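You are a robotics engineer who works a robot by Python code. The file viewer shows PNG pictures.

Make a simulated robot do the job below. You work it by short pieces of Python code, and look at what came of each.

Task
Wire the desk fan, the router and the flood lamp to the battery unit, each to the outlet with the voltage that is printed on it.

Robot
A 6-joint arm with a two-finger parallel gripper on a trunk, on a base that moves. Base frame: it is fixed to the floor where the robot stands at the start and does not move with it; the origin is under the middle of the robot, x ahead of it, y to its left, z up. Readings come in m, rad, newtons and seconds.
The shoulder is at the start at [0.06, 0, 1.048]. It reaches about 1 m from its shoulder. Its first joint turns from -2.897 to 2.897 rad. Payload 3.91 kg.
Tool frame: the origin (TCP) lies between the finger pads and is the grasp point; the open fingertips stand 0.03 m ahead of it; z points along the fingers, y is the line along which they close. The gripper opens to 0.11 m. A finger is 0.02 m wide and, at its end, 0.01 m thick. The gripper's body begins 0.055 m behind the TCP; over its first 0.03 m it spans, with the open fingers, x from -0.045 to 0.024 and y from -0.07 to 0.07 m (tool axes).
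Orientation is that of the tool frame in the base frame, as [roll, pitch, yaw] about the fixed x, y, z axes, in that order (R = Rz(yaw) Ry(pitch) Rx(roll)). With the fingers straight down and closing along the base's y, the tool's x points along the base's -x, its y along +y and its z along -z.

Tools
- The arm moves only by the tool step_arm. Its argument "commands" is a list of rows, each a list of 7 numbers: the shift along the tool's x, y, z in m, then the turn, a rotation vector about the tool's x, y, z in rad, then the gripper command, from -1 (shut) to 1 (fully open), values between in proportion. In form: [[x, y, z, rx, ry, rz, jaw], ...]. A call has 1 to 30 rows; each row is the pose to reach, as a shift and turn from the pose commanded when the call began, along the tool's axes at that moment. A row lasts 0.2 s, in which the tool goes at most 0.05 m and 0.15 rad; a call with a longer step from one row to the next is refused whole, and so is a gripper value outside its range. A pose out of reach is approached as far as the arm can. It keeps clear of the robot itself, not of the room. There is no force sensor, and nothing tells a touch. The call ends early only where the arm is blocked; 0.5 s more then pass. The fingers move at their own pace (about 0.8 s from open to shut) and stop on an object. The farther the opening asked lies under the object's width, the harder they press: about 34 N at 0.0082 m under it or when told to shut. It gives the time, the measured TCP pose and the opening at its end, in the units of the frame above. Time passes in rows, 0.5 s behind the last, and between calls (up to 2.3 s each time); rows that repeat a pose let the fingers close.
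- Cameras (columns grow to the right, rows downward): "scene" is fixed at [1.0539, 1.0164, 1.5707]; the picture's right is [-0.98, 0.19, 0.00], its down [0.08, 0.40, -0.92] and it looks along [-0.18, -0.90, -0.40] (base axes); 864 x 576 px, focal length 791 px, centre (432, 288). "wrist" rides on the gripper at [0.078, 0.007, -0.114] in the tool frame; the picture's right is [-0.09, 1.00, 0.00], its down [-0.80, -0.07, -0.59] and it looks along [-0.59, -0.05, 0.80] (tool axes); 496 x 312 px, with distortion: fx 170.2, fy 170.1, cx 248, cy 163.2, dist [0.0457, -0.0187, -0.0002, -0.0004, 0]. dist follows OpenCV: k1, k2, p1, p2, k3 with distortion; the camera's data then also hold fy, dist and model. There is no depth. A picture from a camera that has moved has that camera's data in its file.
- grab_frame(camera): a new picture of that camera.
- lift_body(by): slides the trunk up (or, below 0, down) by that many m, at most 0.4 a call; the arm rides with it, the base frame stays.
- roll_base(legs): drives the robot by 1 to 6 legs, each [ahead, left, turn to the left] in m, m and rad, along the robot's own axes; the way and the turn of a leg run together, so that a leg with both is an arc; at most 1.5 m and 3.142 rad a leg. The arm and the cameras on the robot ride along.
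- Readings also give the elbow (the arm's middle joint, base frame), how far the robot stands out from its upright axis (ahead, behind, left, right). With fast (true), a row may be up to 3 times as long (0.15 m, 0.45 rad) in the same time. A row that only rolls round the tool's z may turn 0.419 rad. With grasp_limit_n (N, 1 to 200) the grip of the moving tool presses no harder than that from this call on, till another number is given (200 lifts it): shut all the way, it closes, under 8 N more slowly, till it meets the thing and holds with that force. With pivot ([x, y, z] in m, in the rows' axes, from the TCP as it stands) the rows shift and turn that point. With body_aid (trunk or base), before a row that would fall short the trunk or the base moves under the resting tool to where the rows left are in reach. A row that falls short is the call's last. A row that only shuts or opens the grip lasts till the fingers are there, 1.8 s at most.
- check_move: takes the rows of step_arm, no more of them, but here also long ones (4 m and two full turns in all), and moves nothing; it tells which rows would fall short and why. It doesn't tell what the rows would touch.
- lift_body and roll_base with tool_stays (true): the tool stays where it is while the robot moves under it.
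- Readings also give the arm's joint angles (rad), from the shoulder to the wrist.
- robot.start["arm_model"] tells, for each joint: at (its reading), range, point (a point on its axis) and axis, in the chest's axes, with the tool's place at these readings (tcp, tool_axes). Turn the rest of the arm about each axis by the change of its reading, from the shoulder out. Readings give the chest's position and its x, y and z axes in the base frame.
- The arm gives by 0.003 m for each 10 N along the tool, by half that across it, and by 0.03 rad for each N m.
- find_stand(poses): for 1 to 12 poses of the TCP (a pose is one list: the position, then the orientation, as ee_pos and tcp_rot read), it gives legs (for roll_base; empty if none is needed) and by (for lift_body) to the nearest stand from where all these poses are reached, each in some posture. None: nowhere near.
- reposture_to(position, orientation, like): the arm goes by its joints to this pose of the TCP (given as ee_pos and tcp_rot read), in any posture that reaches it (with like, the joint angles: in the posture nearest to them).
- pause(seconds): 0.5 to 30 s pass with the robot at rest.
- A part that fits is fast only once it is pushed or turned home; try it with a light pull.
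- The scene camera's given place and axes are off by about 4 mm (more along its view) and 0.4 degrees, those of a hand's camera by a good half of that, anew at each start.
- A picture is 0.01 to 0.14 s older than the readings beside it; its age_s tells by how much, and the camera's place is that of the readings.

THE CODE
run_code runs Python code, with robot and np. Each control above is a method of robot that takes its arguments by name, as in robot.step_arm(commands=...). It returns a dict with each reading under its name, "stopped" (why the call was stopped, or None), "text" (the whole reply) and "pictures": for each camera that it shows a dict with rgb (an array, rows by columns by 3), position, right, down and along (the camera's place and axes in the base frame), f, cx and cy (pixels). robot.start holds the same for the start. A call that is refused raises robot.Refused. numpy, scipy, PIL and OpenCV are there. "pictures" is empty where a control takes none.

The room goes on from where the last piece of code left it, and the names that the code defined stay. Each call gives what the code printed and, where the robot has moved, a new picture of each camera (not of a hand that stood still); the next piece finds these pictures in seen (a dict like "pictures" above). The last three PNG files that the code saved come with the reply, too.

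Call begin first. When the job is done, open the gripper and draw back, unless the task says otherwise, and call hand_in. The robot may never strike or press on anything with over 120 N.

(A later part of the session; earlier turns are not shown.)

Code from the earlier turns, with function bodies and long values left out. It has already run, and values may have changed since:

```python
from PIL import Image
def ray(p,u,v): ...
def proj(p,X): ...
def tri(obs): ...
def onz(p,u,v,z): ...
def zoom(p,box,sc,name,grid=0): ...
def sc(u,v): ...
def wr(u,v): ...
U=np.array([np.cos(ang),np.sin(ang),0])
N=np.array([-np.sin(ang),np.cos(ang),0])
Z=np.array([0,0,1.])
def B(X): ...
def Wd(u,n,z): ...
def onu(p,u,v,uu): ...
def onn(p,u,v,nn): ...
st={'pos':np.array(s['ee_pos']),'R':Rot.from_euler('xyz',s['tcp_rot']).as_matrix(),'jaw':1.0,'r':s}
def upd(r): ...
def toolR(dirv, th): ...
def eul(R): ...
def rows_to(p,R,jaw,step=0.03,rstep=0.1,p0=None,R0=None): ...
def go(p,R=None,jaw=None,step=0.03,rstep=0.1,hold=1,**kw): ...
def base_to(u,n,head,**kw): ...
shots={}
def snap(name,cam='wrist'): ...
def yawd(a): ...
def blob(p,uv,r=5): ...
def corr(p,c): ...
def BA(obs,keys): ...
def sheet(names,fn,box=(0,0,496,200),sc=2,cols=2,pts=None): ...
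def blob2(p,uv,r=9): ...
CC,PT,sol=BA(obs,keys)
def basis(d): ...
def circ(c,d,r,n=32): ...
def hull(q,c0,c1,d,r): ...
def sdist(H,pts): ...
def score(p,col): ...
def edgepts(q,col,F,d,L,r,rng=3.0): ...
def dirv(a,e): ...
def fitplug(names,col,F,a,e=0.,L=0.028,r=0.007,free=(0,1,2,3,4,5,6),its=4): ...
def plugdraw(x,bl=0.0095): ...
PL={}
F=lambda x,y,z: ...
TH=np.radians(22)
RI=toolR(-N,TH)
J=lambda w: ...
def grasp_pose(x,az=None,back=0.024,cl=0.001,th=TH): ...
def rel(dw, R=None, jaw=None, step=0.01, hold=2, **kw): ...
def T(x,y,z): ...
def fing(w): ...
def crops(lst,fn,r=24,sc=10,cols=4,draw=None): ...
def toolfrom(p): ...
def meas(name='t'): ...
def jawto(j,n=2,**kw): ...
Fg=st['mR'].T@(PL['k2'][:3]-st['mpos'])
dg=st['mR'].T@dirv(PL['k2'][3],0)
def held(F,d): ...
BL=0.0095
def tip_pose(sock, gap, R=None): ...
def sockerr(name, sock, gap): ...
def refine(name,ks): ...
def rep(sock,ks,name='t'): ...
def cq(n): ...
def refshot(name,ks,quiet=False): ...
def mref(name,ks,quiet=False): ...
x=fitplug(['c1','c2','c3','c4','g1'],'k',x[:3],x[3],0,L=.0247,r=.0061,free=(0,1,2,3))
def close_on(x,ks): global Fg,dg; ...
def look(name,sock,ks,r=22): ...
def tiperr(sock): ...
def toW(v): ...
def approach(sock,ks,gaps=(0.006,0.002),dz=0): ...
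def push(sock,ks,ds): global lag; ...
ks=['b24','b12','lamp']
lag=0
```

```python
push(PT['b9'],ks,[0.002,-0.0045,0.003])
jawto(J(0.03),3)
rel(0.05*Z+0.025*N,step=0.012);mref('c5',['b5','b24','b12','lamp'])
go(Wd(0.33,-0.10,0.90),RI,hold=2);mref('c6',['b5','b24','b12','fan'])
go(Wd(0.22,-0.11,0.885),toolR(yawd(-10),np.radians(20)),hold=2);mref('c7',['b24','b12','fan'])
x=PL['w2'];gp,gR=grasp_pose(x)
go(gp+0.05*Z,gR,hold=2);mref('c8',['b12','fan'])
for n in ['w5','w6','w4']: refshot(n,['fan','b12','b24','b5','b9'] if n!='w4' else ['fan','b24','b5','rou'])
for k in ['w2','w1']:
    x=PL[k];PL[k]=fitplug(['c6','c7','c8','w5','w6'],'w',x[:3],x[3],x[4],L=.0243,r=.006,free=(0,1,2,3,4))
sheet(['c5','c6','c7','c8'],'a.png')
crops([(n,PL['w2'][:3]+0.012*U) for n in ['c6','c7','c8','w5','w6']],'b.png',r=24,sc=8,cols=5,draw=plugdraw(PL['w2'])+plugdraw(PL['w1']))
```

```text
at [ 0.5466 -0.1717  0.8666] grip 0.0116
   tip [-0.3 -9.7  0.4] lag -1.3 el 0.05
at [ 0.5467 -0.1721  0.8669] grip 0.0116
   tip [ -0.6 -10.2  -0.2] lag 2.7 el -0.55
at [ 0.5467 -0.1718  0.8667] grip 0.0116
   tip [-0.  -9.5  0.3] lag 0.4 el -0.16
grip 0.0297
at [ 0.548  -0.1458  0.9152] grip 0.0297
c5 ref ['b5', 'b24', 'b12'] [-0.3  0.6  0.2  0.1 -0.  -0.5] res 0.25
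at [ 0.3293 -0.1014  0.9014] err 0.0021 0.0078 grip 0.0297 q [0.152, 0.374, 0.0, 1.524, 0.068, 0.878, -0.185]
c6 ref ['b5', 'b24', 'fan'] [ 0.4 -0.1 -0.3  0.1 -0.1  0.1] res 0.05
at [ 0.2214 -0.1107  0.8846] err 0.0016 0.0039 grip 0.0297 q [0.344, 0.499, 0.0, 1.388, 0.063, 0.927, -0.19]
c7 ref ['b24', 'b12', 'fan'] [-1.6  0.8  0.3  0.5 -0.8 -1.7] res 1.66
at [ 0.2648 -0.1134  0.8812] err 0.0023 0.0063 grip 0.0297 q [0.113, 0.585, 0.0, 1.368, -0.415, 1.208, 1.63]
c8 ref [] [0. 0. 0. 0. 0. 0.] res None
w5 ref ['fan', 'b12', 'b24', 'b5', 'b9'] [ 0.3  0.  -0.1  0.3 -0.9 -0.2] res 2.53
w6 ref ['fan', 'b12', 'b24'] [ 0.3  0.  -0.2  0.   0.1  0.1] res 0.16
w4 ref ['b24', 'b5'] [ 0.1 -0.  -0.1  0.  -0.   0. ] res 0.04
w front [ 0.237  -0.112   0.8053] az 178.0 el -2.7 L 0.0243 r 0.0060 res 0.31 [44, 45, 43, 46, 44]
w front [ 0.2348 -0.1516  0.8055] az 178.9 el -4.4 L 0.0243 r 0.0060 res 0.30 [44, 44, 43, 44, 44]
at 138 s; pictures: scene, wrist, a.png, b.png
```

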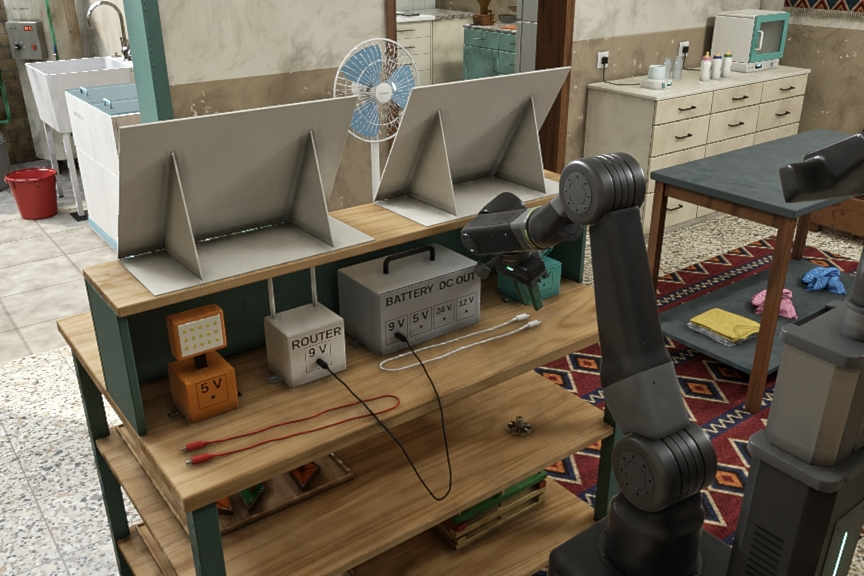

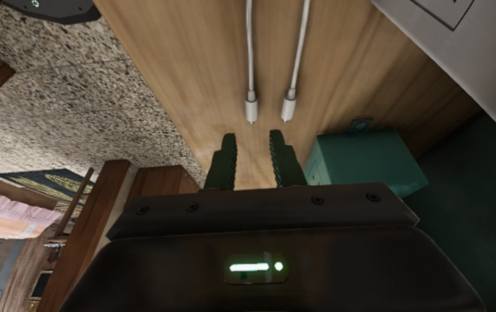

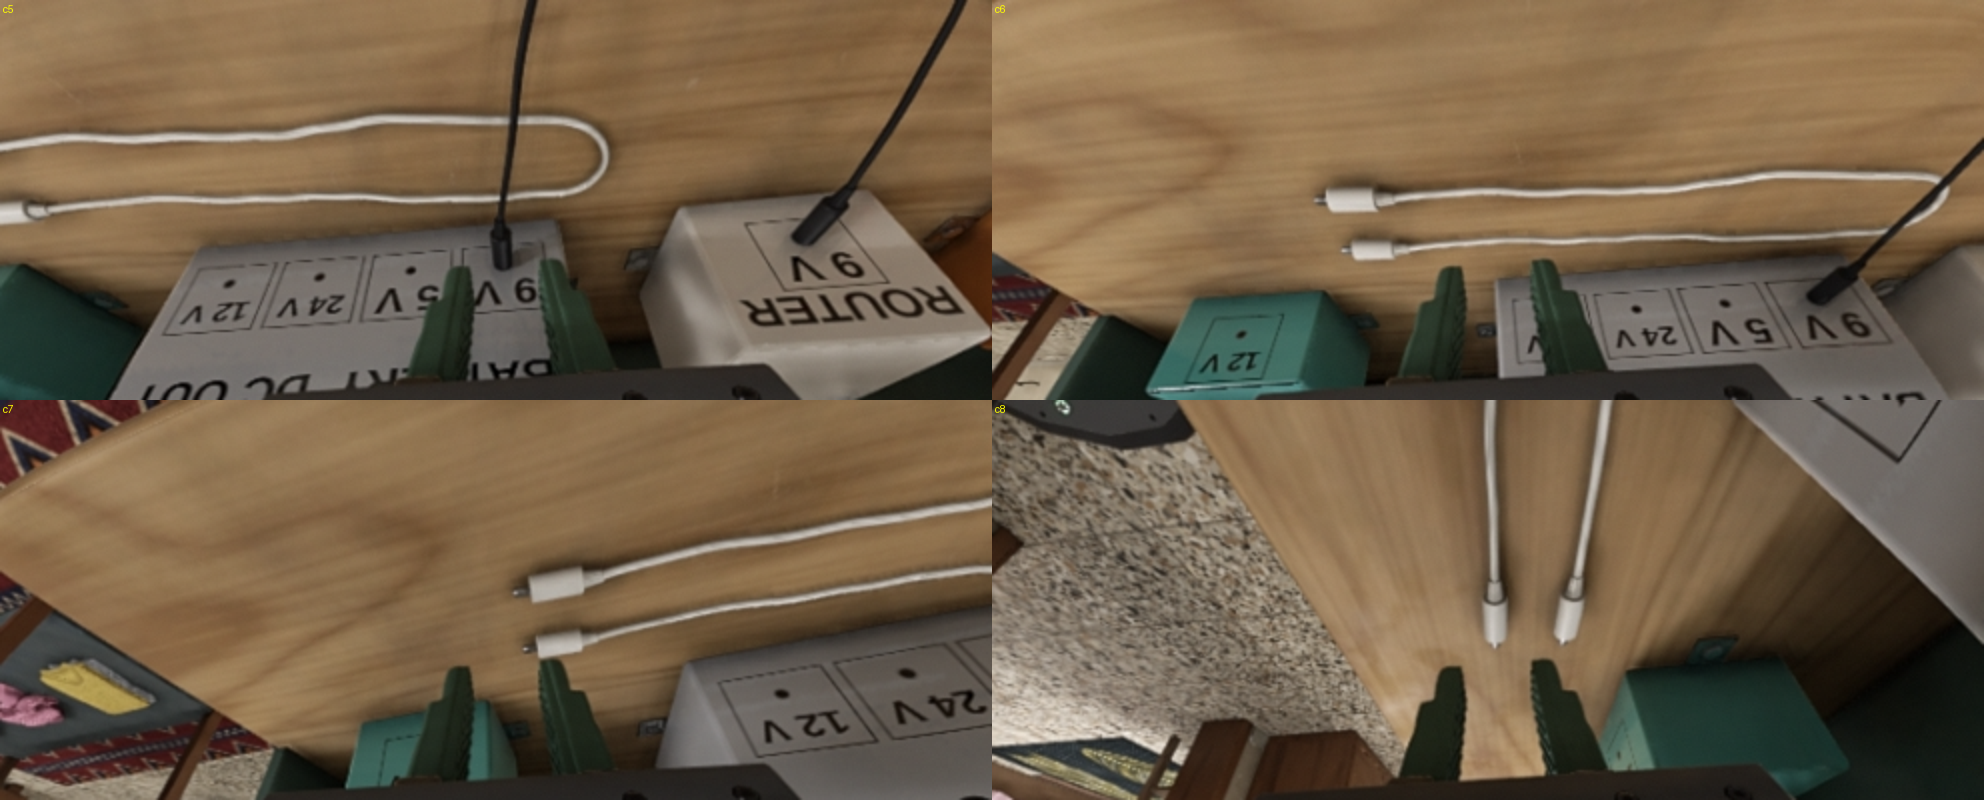

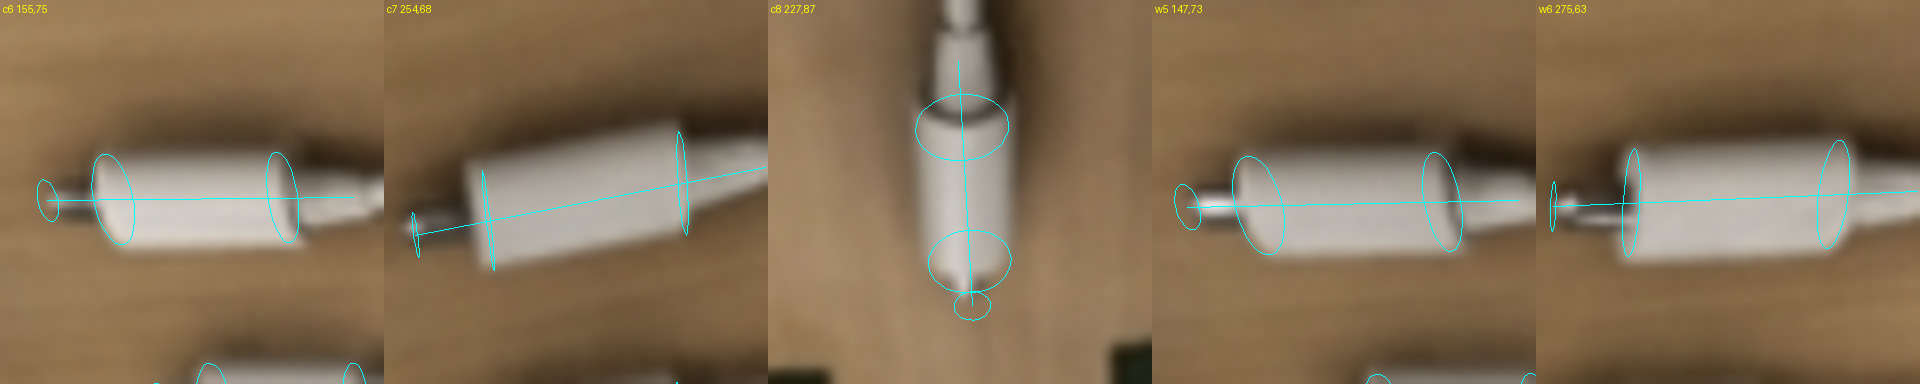

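```python
refshot('c7',['b24','b12']);refshot('w5',['fan','b12','b5','b9'])
for k in ['w2','w1']:
    x=PL[k];PL[k]=fitplug(['c6','c7','c8','w5','w6'],'w',x[:3],x[3],0,L=.0245,r=.006,free=(0,1,2,3))
x=PL['w2'];TZ=0.7994
gp,gR=grasp_pose(x)
go(gp+0.015*Z,gR,step=0.012,hold=2);meas()
go(gp+0.001*Z,gR,step=0.005,hold=2);e=st['mpos'].copy();meas('g2');snap('s2','scene');print(B(st['mpos']),B(e),B(gp))
crops([('g2',x[:3]),('s2',x[:3])],'a.png',r=35,sc=10,cols=2,draw=plugdraw(x)+fing(0.03))
```

```text
c7 ref ['b24', 'b12'] [-0.1 -0.2 -0.2  0.  -0.  -0.3] res 0.23
w5 ref ['fan', 'b12', 'b5', 'b9'] [ 0.2 -0.1 -0.   0.4 -1.1 -0. ] res 0.28
w front [ 0.2371 -0.1116  0.8062] az 176.3 el 0.0 L 0.0245 r 0.0060 res 0.20 [45, 45, 43, 46, 44]
w front [ 0.2337 -0.1505  0.8071] az 175.5 el 0.0 L 0.0245 r 0.0060 res 0.27 [45, 44, 42, 45, 44]
at [ 0.2605 -0.1133  0.8472] err 0.0025 0.0039 grip 0.0297 q [0.119, 0.628, 0.0, 1.403, -0.428, 1.147, 1.705]
at [ 0.261  -0.1131  0.8337] err 0.0021 0.0084 grip 0.0297 q [0.12, 0.641, 0.0, 1.428, -0.428, 1.107, 1.717]
[ 0.2628 -0.1134  0.8334] [ 0.261  -0.1131  0.8337] [ 0.263  -0.1133  0.832 ]
at 141 s; pictures: scene, wrist, a.png
```

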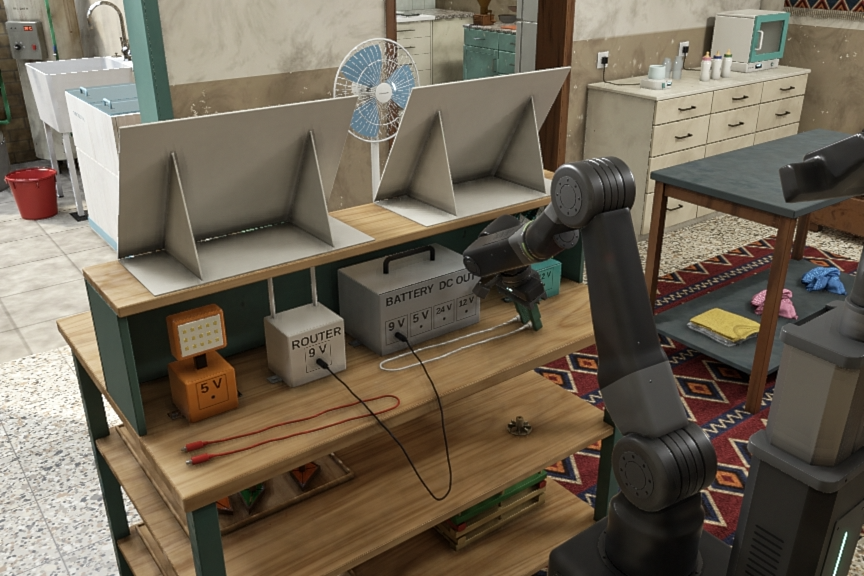

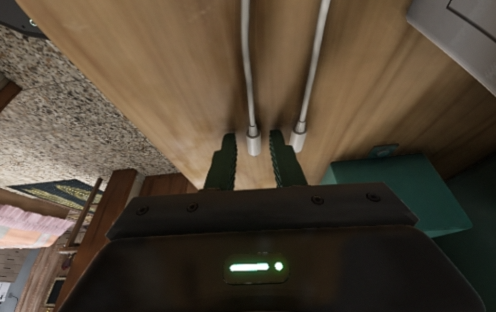

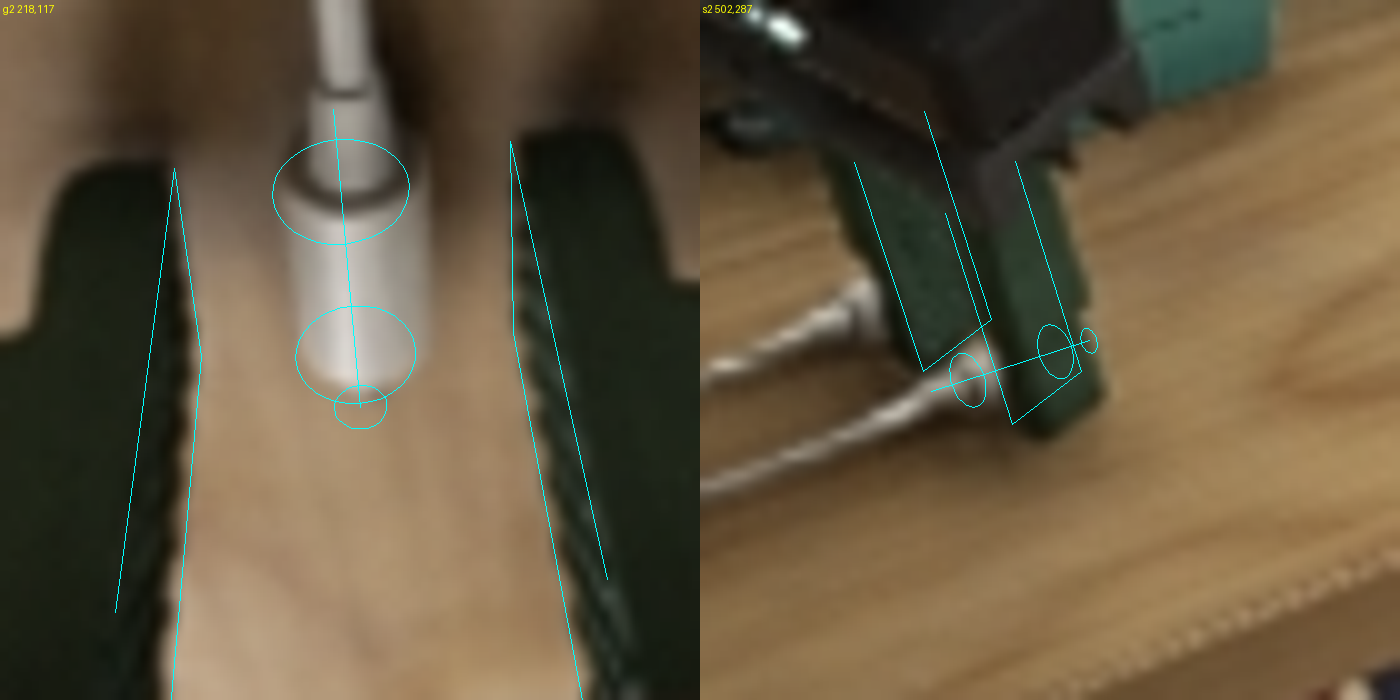

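```python
x=x.copy();x[2]=0.805
rel(-0.0013*Z,step=0.002,hold=1)
close_on(x,[])
rel(0.02*Z);meas('g4')
xh=held(Fg,dg);crops([('g3',x[:3]),('g4',xh[:3])],'b.png',r=22,sc=16,cols=2,draw=plugdraw(xh))
go(Wd(0.17,-0.115,0.862),st['mR'],step=0.012);snap('sm','scene')
go(tip_pose(PT['fan'],0.03),RI,step=0.012,rstep=0.07);meas()
go(tip_pose(PT['fan'],0.014),RI,step=0.008,hold=3)
look('j1',PT['fan'],['fan','b24','b12'])
```

```text
at [ 0.2629 -0.1131  0.8332] grip 0.0297
grip 0.0116
g3 ref [] [0. 0. 0. 0. 0. 0.] res None
grasp at [ 0.2629 -0.1128  0.8332]
[-0.0135  0.0004  0.0358] [-0.9278 -0.0014  0.373 ]
at [ 0.2617 -0.1144  0.853 ] grip 0.0116
at [ 0.1688 -0.1155  0.8629] err 0.0016 0.0025 grip 0.0116 q [0.288, 0.672, 0.0, 1.278, -0.415, 1.154, 1.513]
at [ 0.1364 -0.1316  0.867 ] err 0.0011 0.0026 grip 0.0116 q [0.508, 0.644, 0.0, 1.197, 0.209, 0.983, -0.59]
at [ 0.1353 -0.1467  0.8656] err 0.0013 0.0022 grip 0.0116 q [0.496, 0.674, 0.0, 1.154, 0.202, 0.993, -0.572]
j1 ref ['fan', 'b12'] [ 0.4 -0.2 -0.5 -0.2  0.8  0.3] res 0.17
tip-sock (u,n,z) mm [-0.5 13.3 -1.3] az -90.1 el 0.4
at 152 s; pictures: scene, wrist, b.png, a.png
```

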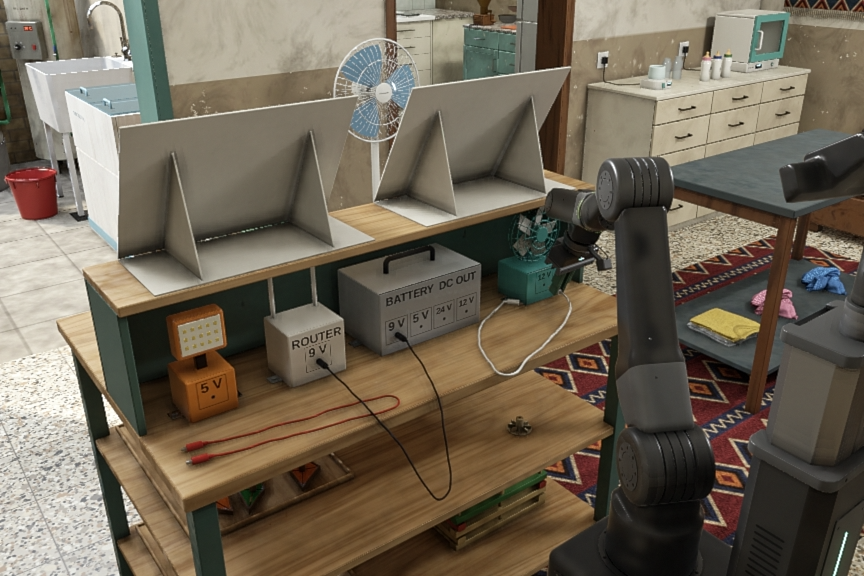

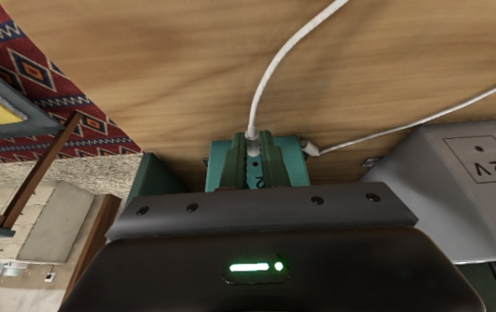

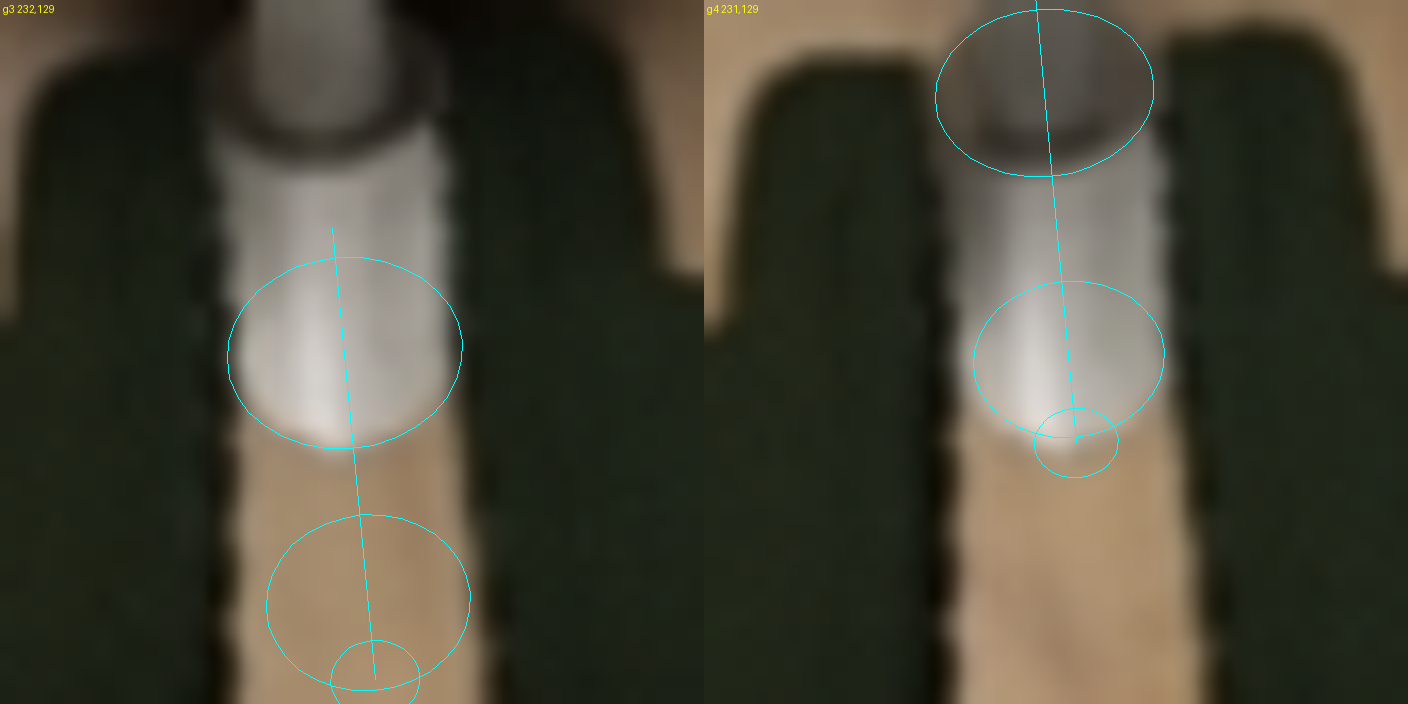

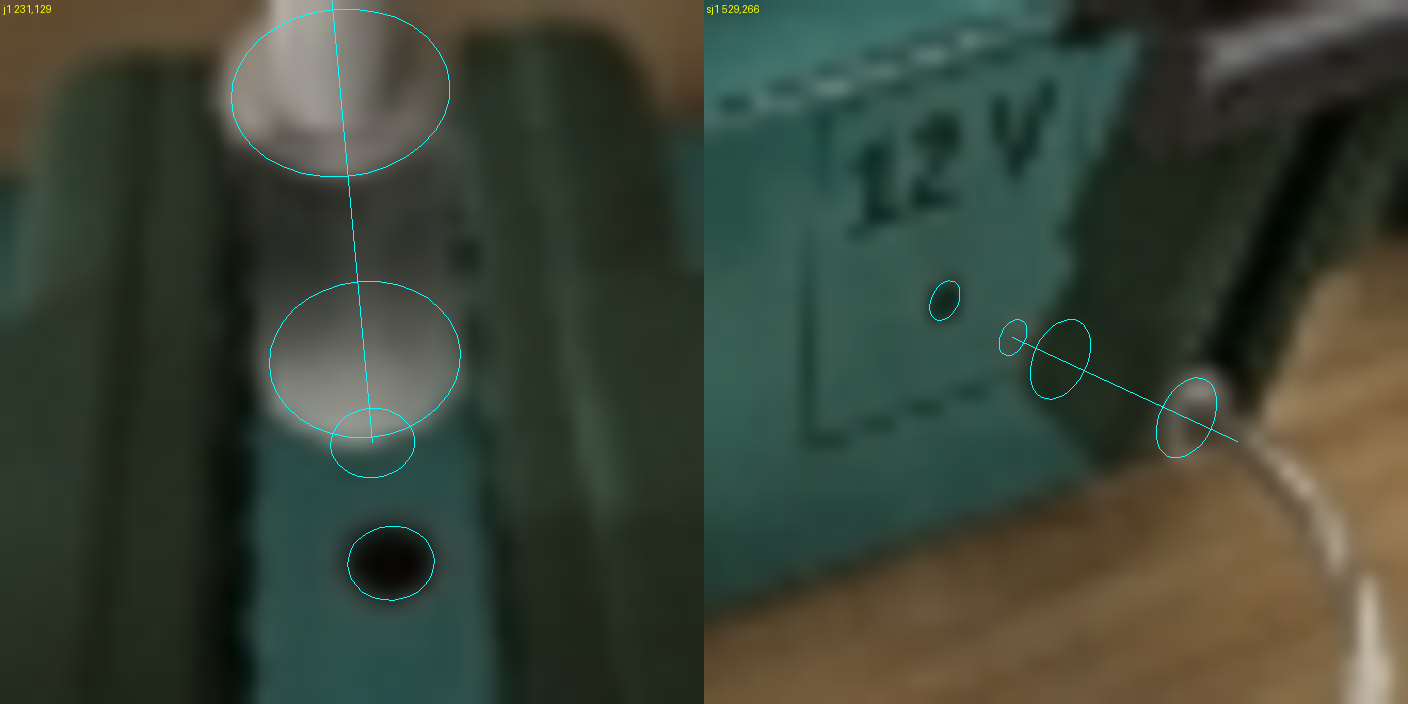

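```python
approach(PT['fan'],['fan','b12'],gaps=(0.011,0.009))
e=tiperr(PT['fan']);print(e)
ks=['b12']
rel(toW(np.array([0,0.002,0])-e),step=0.002,hold=2)
look('j2',PT['fan'],ks);Image.open('a.png').save('b.png')
```

```text
at [ 0.1356 -0.1498  0.8672] grip 0.0116
   tip [ 0.2 10.9 -0.2]
at [ 0.1355 -0.1513  0.8671] grip 0.0116
   tip [-0.3  9.3 -0.1]
[-0.0003  0.0093 -0.0001]
at [ 0.1359 -0.1587  0.8653] grip 0.0116
j2 ref [] [0. 0. 0. 0. 0. 0.] res None
tip-sock (u,n,z) mm [-0.4  2.7  1.1] az -90.1 el 0.3
at 155 s; pictures: scene, wrist, a.png, b.png
```

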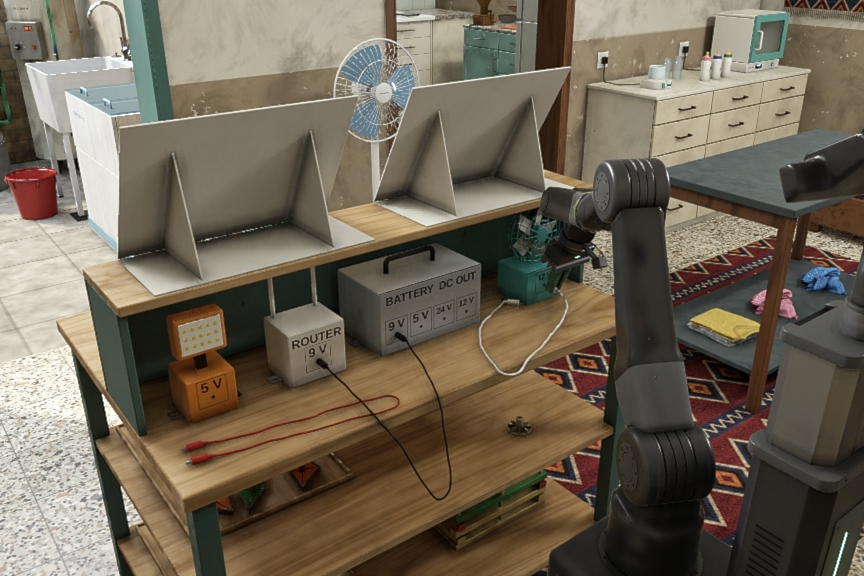

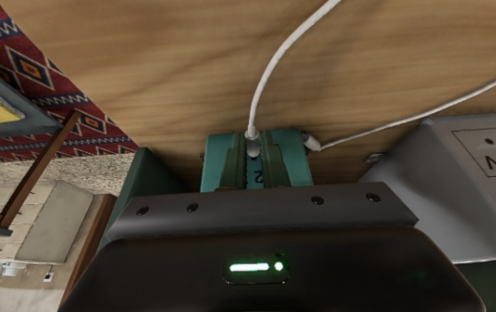

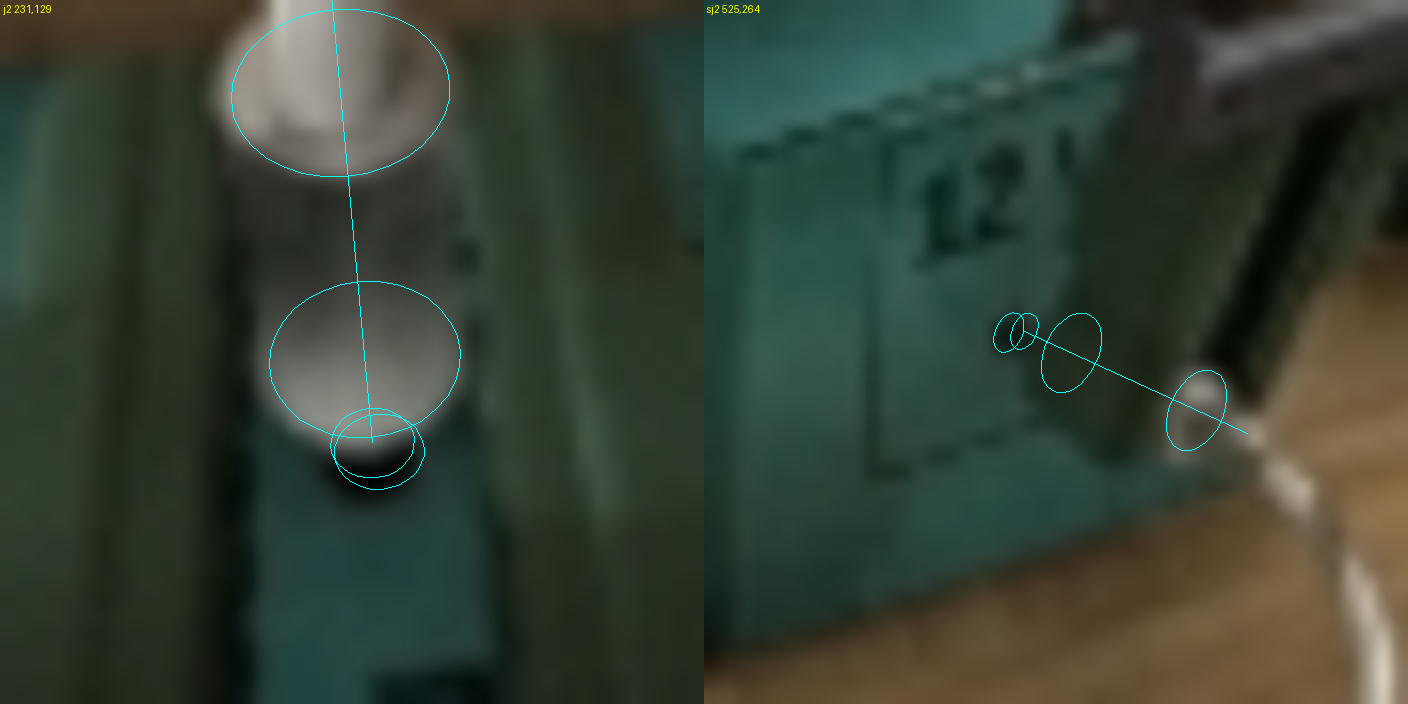

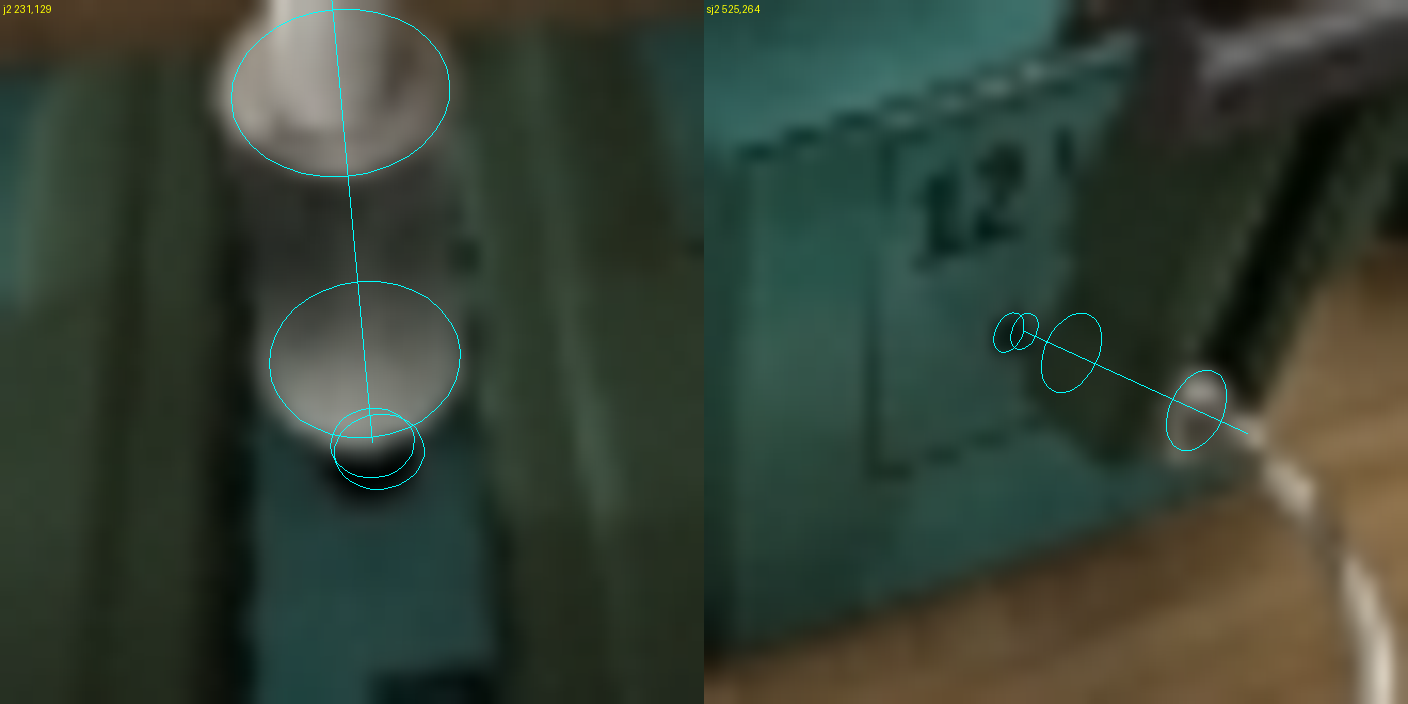

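```python
rel(0.0002*U,hold=0,step=0.01) if False else None
lag=0;push(PT['fan'],ks,[-0.003,-0.003,-0.003,-0.003,-0.003,-0.002])
look('j3',PT['fan'],ks)
```

```text
at [ 0.1348 -0.1598  0.867 ] grip 0.0116
   tip [ 0.7 -0.6  0.7] lag -0.3 el 0.12
at [ 0.1361 -0.1634  0.8668] grip 0.0116
   tip [ 1.  -2.4  0.1] lag 0.9 el 0.11
at [ 0.136  -0.1655  0.8665] grip 0.0116
   tip [ 0.6 -3.9  1.3] lag 2.4 el -0.37
at [ 0.1361 -0.1669  0.8658] grip 0.0116
   tip [ 0.1 -6.4  0.6] lag 2.9 el -0.51
at [ 0.1361 -0.1715  0.8679] grip 0.0116
   tip [ 0.8 -8.9  0.5] lag 3.4 el -0.51
at [ 0.136  -0.1716  0.868 ] grip 0.0116
   tip [ 0.9 -9.7  0. ] lag 4.6 el -0.83
j3 ref [] [0. 0. 0. 0. 0. 0.] res None
tip-sock (u,n,z) mm [ 0.9 -9.7  0. ] az -89.9 el -0.8
at 162 s; pictures: scene, wrist, a.png
```

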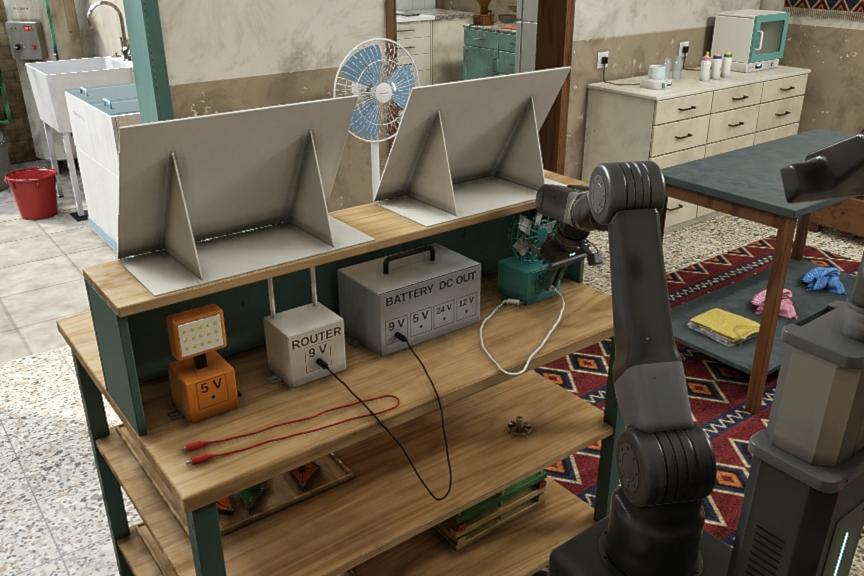

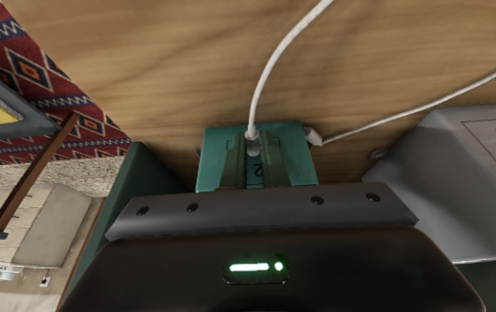

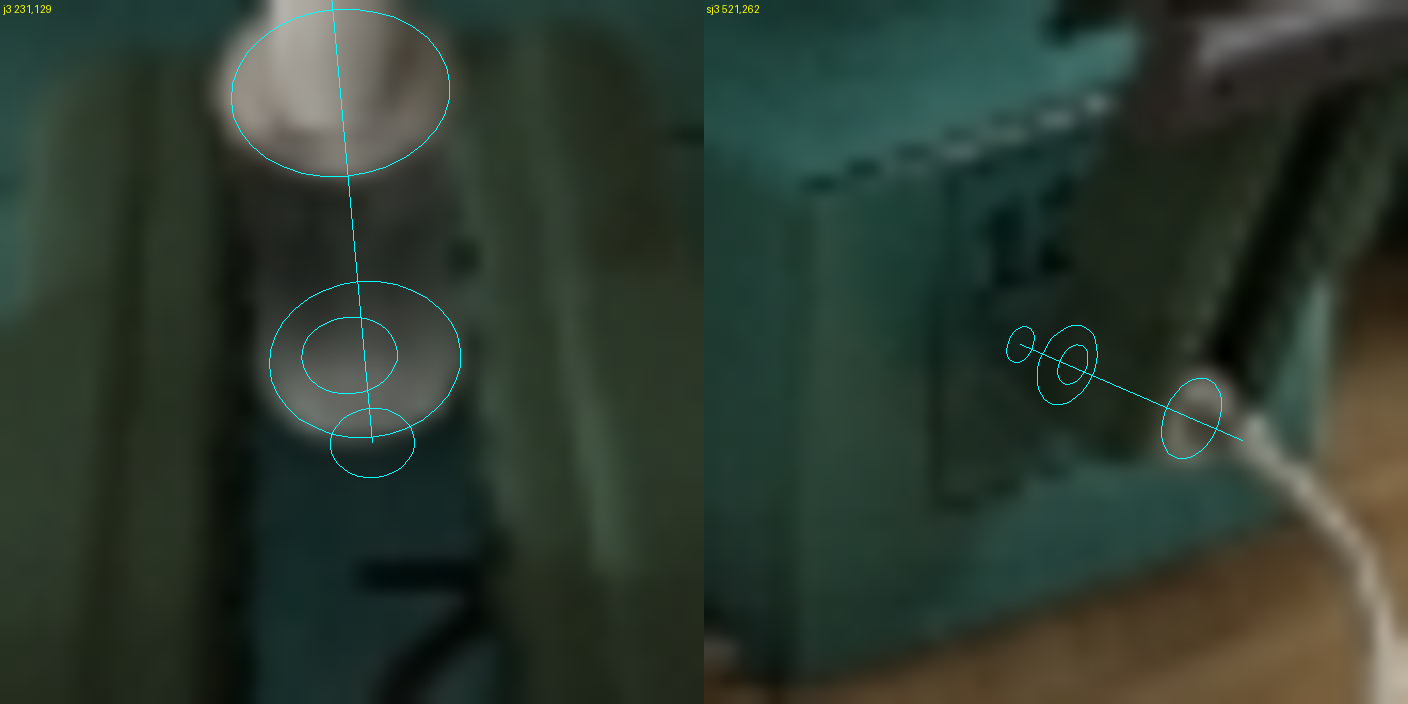

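```python
push(PT['fan'],ks,[0.006,-0.0045,0.003])
jawto(J(0.03),3)
rel(0.05*Z+0.025*N,step=0.012);meas('c1')
go(Wd(0.24,-0.145,0.895),RI,hold=2);mref('c2',['b12','b24','b5'])
go(Wd(0.24,-0.11,0.90),toolR(yawd(-35),TH),hold=2);mref('c3',['b12','b24'])
go(Wd(0.33,-0.10,0.91),RI,hold=2);mref('c4',['b24','b5']);snap('sc4','scene')
sheet(['c1','c2','c3','c4'],'a.png');zoom(shots['sc4'],(440,250,600,400),6,'b.png')
```

```text
at [ 0.1362 -0.1712  0.8676] grip 0.0116
   tip [ -0.9 -10.   -0.4] lag -1.7 el 0.01
at [ 0.1361 -0.1715  0.8679] grip 0.0116
   tip [ 0.4 -9.9  1.1] lag 3.0 el -0.48
at [ 0.1362 -0.1713  0.8677] grip 0.0116
   tip [ 0.7 -9.4  0.8] lag 0.4 el -0.26
grip 0.0292
at [ 0.1369 -0.146   0.9145] grip 0.0292
at [ 0.24   -0.1446  0.8964] err 0.0014 0.0046 grip 0.0292 q [0.312, 0.532, 0.0, 1.304, 0.127, 0.955, -0.36]
c2 ref ['b12', 'b24', 'b5'] [ 0.  -1.4  0.1 -0.2 -0.2 -0.7] res 0.13
at [ 0.24   -0.11    0.9009] err 0.0009 0.0012 grip 0.0292 q [0.243, 0.457, 0.0, 1.456, -0.18, 0.895, 0.463]
c3 ref ['b12'] [-0.9 -0.1 -0.6  0.1  0.3 -0.2] res 0.05
at [ 0.3298 -0.1003  0.9094] err 0.0007 0.0065 grip 0.0292 q [0.15, 0.368, 0.0, 1.508, 0.059, 0.908, -0.175]
c4 ref ['b24', 'b5'] [-0.   0.3 -0.4  0.2  0.2  0.1] res 0.06
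at 174 s; pictures: scene, wrist, a.png, b.png
```

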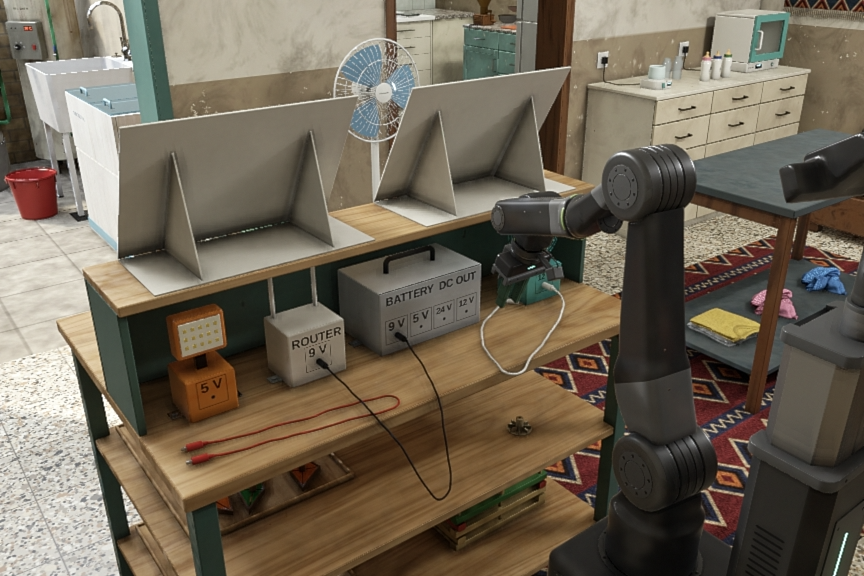

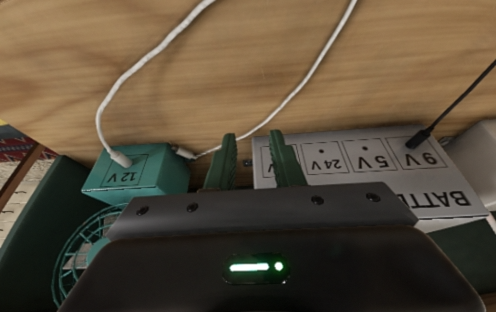

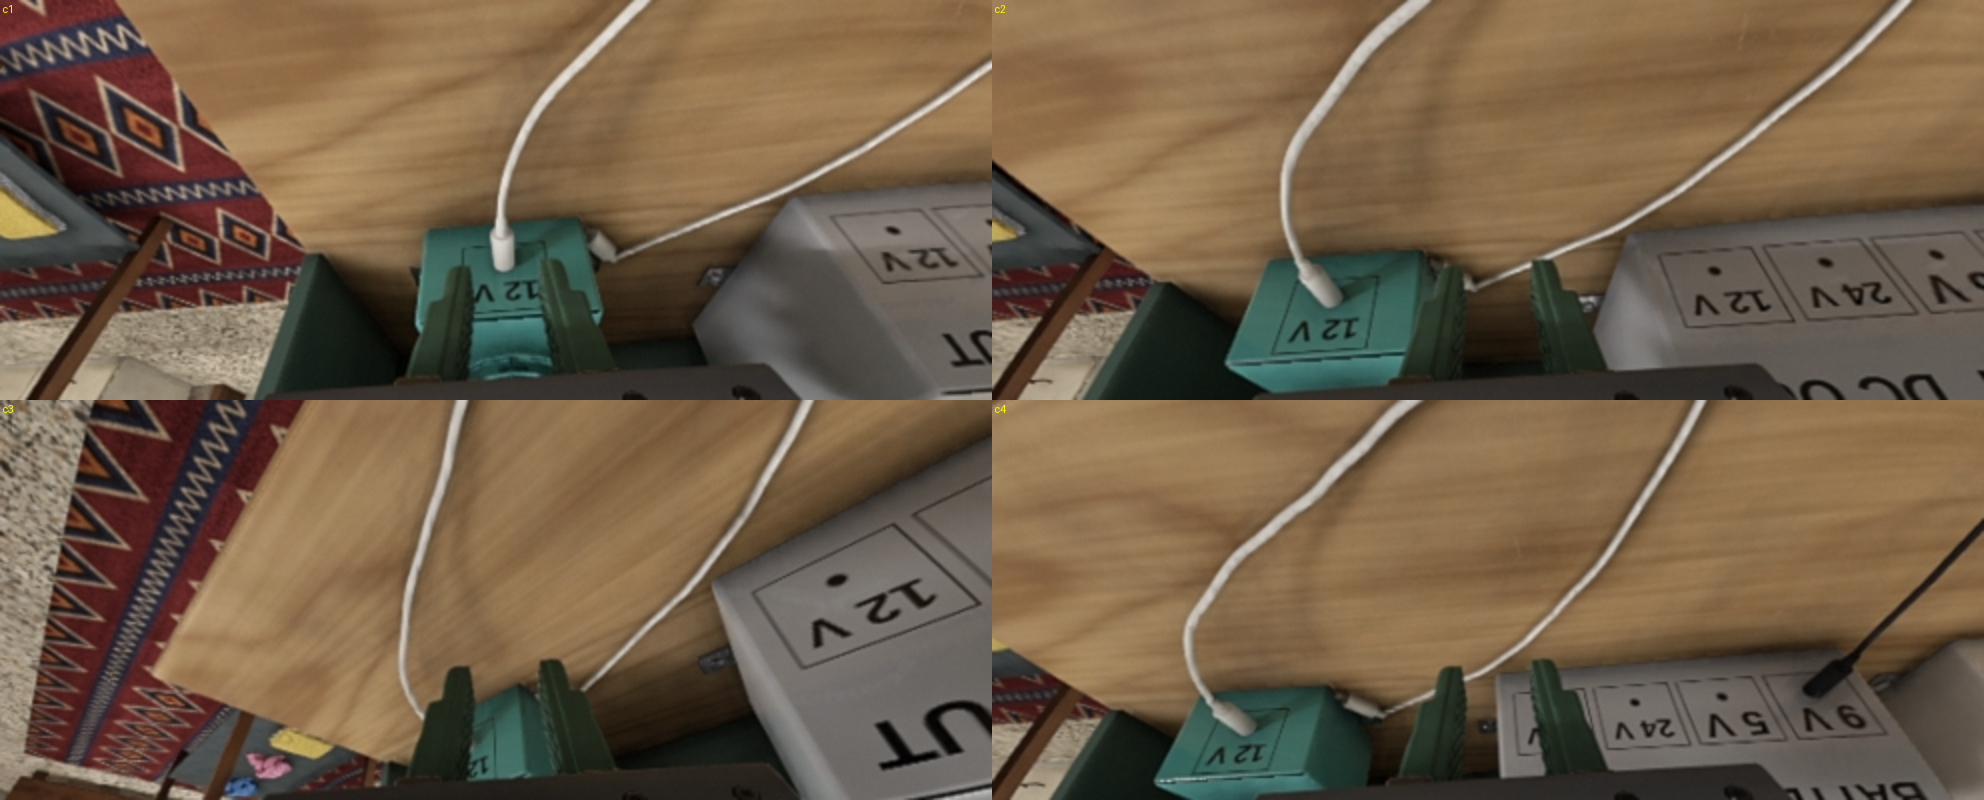

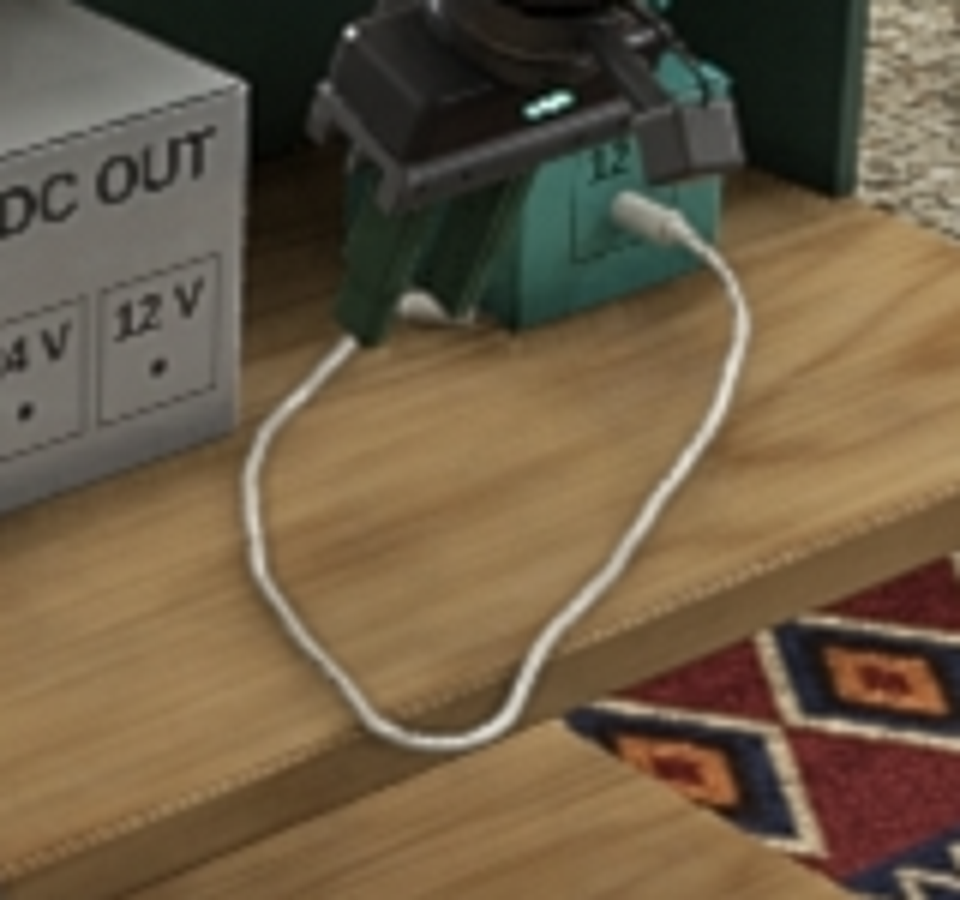

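```python
for n,l in [('c2',[(1478,287),(1530,266),(1620,228),(1680,190),(1780,112),(1900,5)]),('c4',[(1383,714),(1430,695),(1480,673),(1530,640),(1600,565),(1700,405)]),('c1',[(617,258),(700,224),(790,190),(870,145),(985,68)])]:
    for u,v in l:
        u=(u-992 if u>992 else u)/2;v=(v-400 if v>400 else v)/2
        print(n,B(onz(cq(n),u,v,0.802)))
for u,v in [(350,345),(270,430),(250,480),(258,570),(320,660),(375,720),(450,745)]:
    print('s',B(onz(cq('sc4'),440+u/6,250+v/6,0.802)))
print(B(onz(cq('c4'),(1348-992)/2,302/2,0.805)),B(onz(cq('c4'),(1373-992)/2,311/2,0.805)))
```

```text
c2 [ 0.224  -0.2418  0.802 ]
c2 [ 0.2638 -0.2221  0.802 ]
c2 [ 0.32  -0.193  0.802]
c2 [ 0.3468 -0.1683  0.802 ]
c2 [ 0.3764 -0.1299  0.802 ]
c2 [ 0.3989 -0.0919  0.802 ]
c4 [ 0.2197 -0.2426  0.802 ]
c4 [ 0.2688 -0.219   0.802 ]
c4 [ 0.3145 -0.1953  0.802 ]
c4 [ 0.3533 -0.1641  0.802 ]
c4 [ 0.3914 -0.1111  0.802 ]
c4 [ 0.4173 -0.0456  0.802 ]
c1 [ 0.2235 -0.2414  0.802 ]
c1 [ 0.2744 -0.2136  0.802 ]
c1 [ 0.3204 -0.1916  0.802 ]
c1 [ 0.3477 -0.1648  0.802 ]
c1 [ 0.3771 -0.1251  0.802 ]
s [ 0.2499 -0.223   0.802 ]
s [ 0.3205 -0.1869  0.802 ]
s [ 0.3521 -0.161   0.802 ]
s [ 0.3938 -0.1079  0.802 ]
s [ 0.4184 -0.0476  0.802 ]
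s [ 0.4304 -0.0071  0.802 ]
s [0.422  0.0194 0.802 ]
[ 0.1986 -0.2171  0.805 ] [ 0.2145 -0.2327  0.805 ]
at 174 s; pictures: none, as the robot has not moved
```

```python
az=np.radians(-126);d=dirv(az,0);Rc=toolR(d,np.radians(9))
C=Wd(0.368,-0.139,0.7997)-d*0.006
cp_=C-Rc@np.array([0.01,0,0.03])
go(cp_+0.05*Z,Rc,jaw=J(0.024));meas()
go(cp_+0.008*Z,Rc,step=0.012,hold=2);meas('g2');snap('s2','scene');print(B(st['mpos']),B(cp_))
crops([('g2',C),('s2',C)],'a.png',r=45,sc=8,cols=2,draw=fing(0.024)+[[Wd(0.368,-0.139,0.802)]])
```

```text
at [ 0.369  -0.1378  0.8811] err 0.0008 0.0026 grip 0.0235 q [0.016, 0.543, 0.0, 1.34, -0.096, 1.15, 0.654]
at [ 0.3689 -0.1381  0.8393] err 0.0006 0.0047 grip 0.0235 q [0.017, 0.588, 0.0, 1.398, -0.101, 1.047, 0.663]
[ 0.3687 -0.1389  0.8388] [ 0.3685 -0.1383  0.8309]
at 177 s; pictures: scene, wrist, a.png
```

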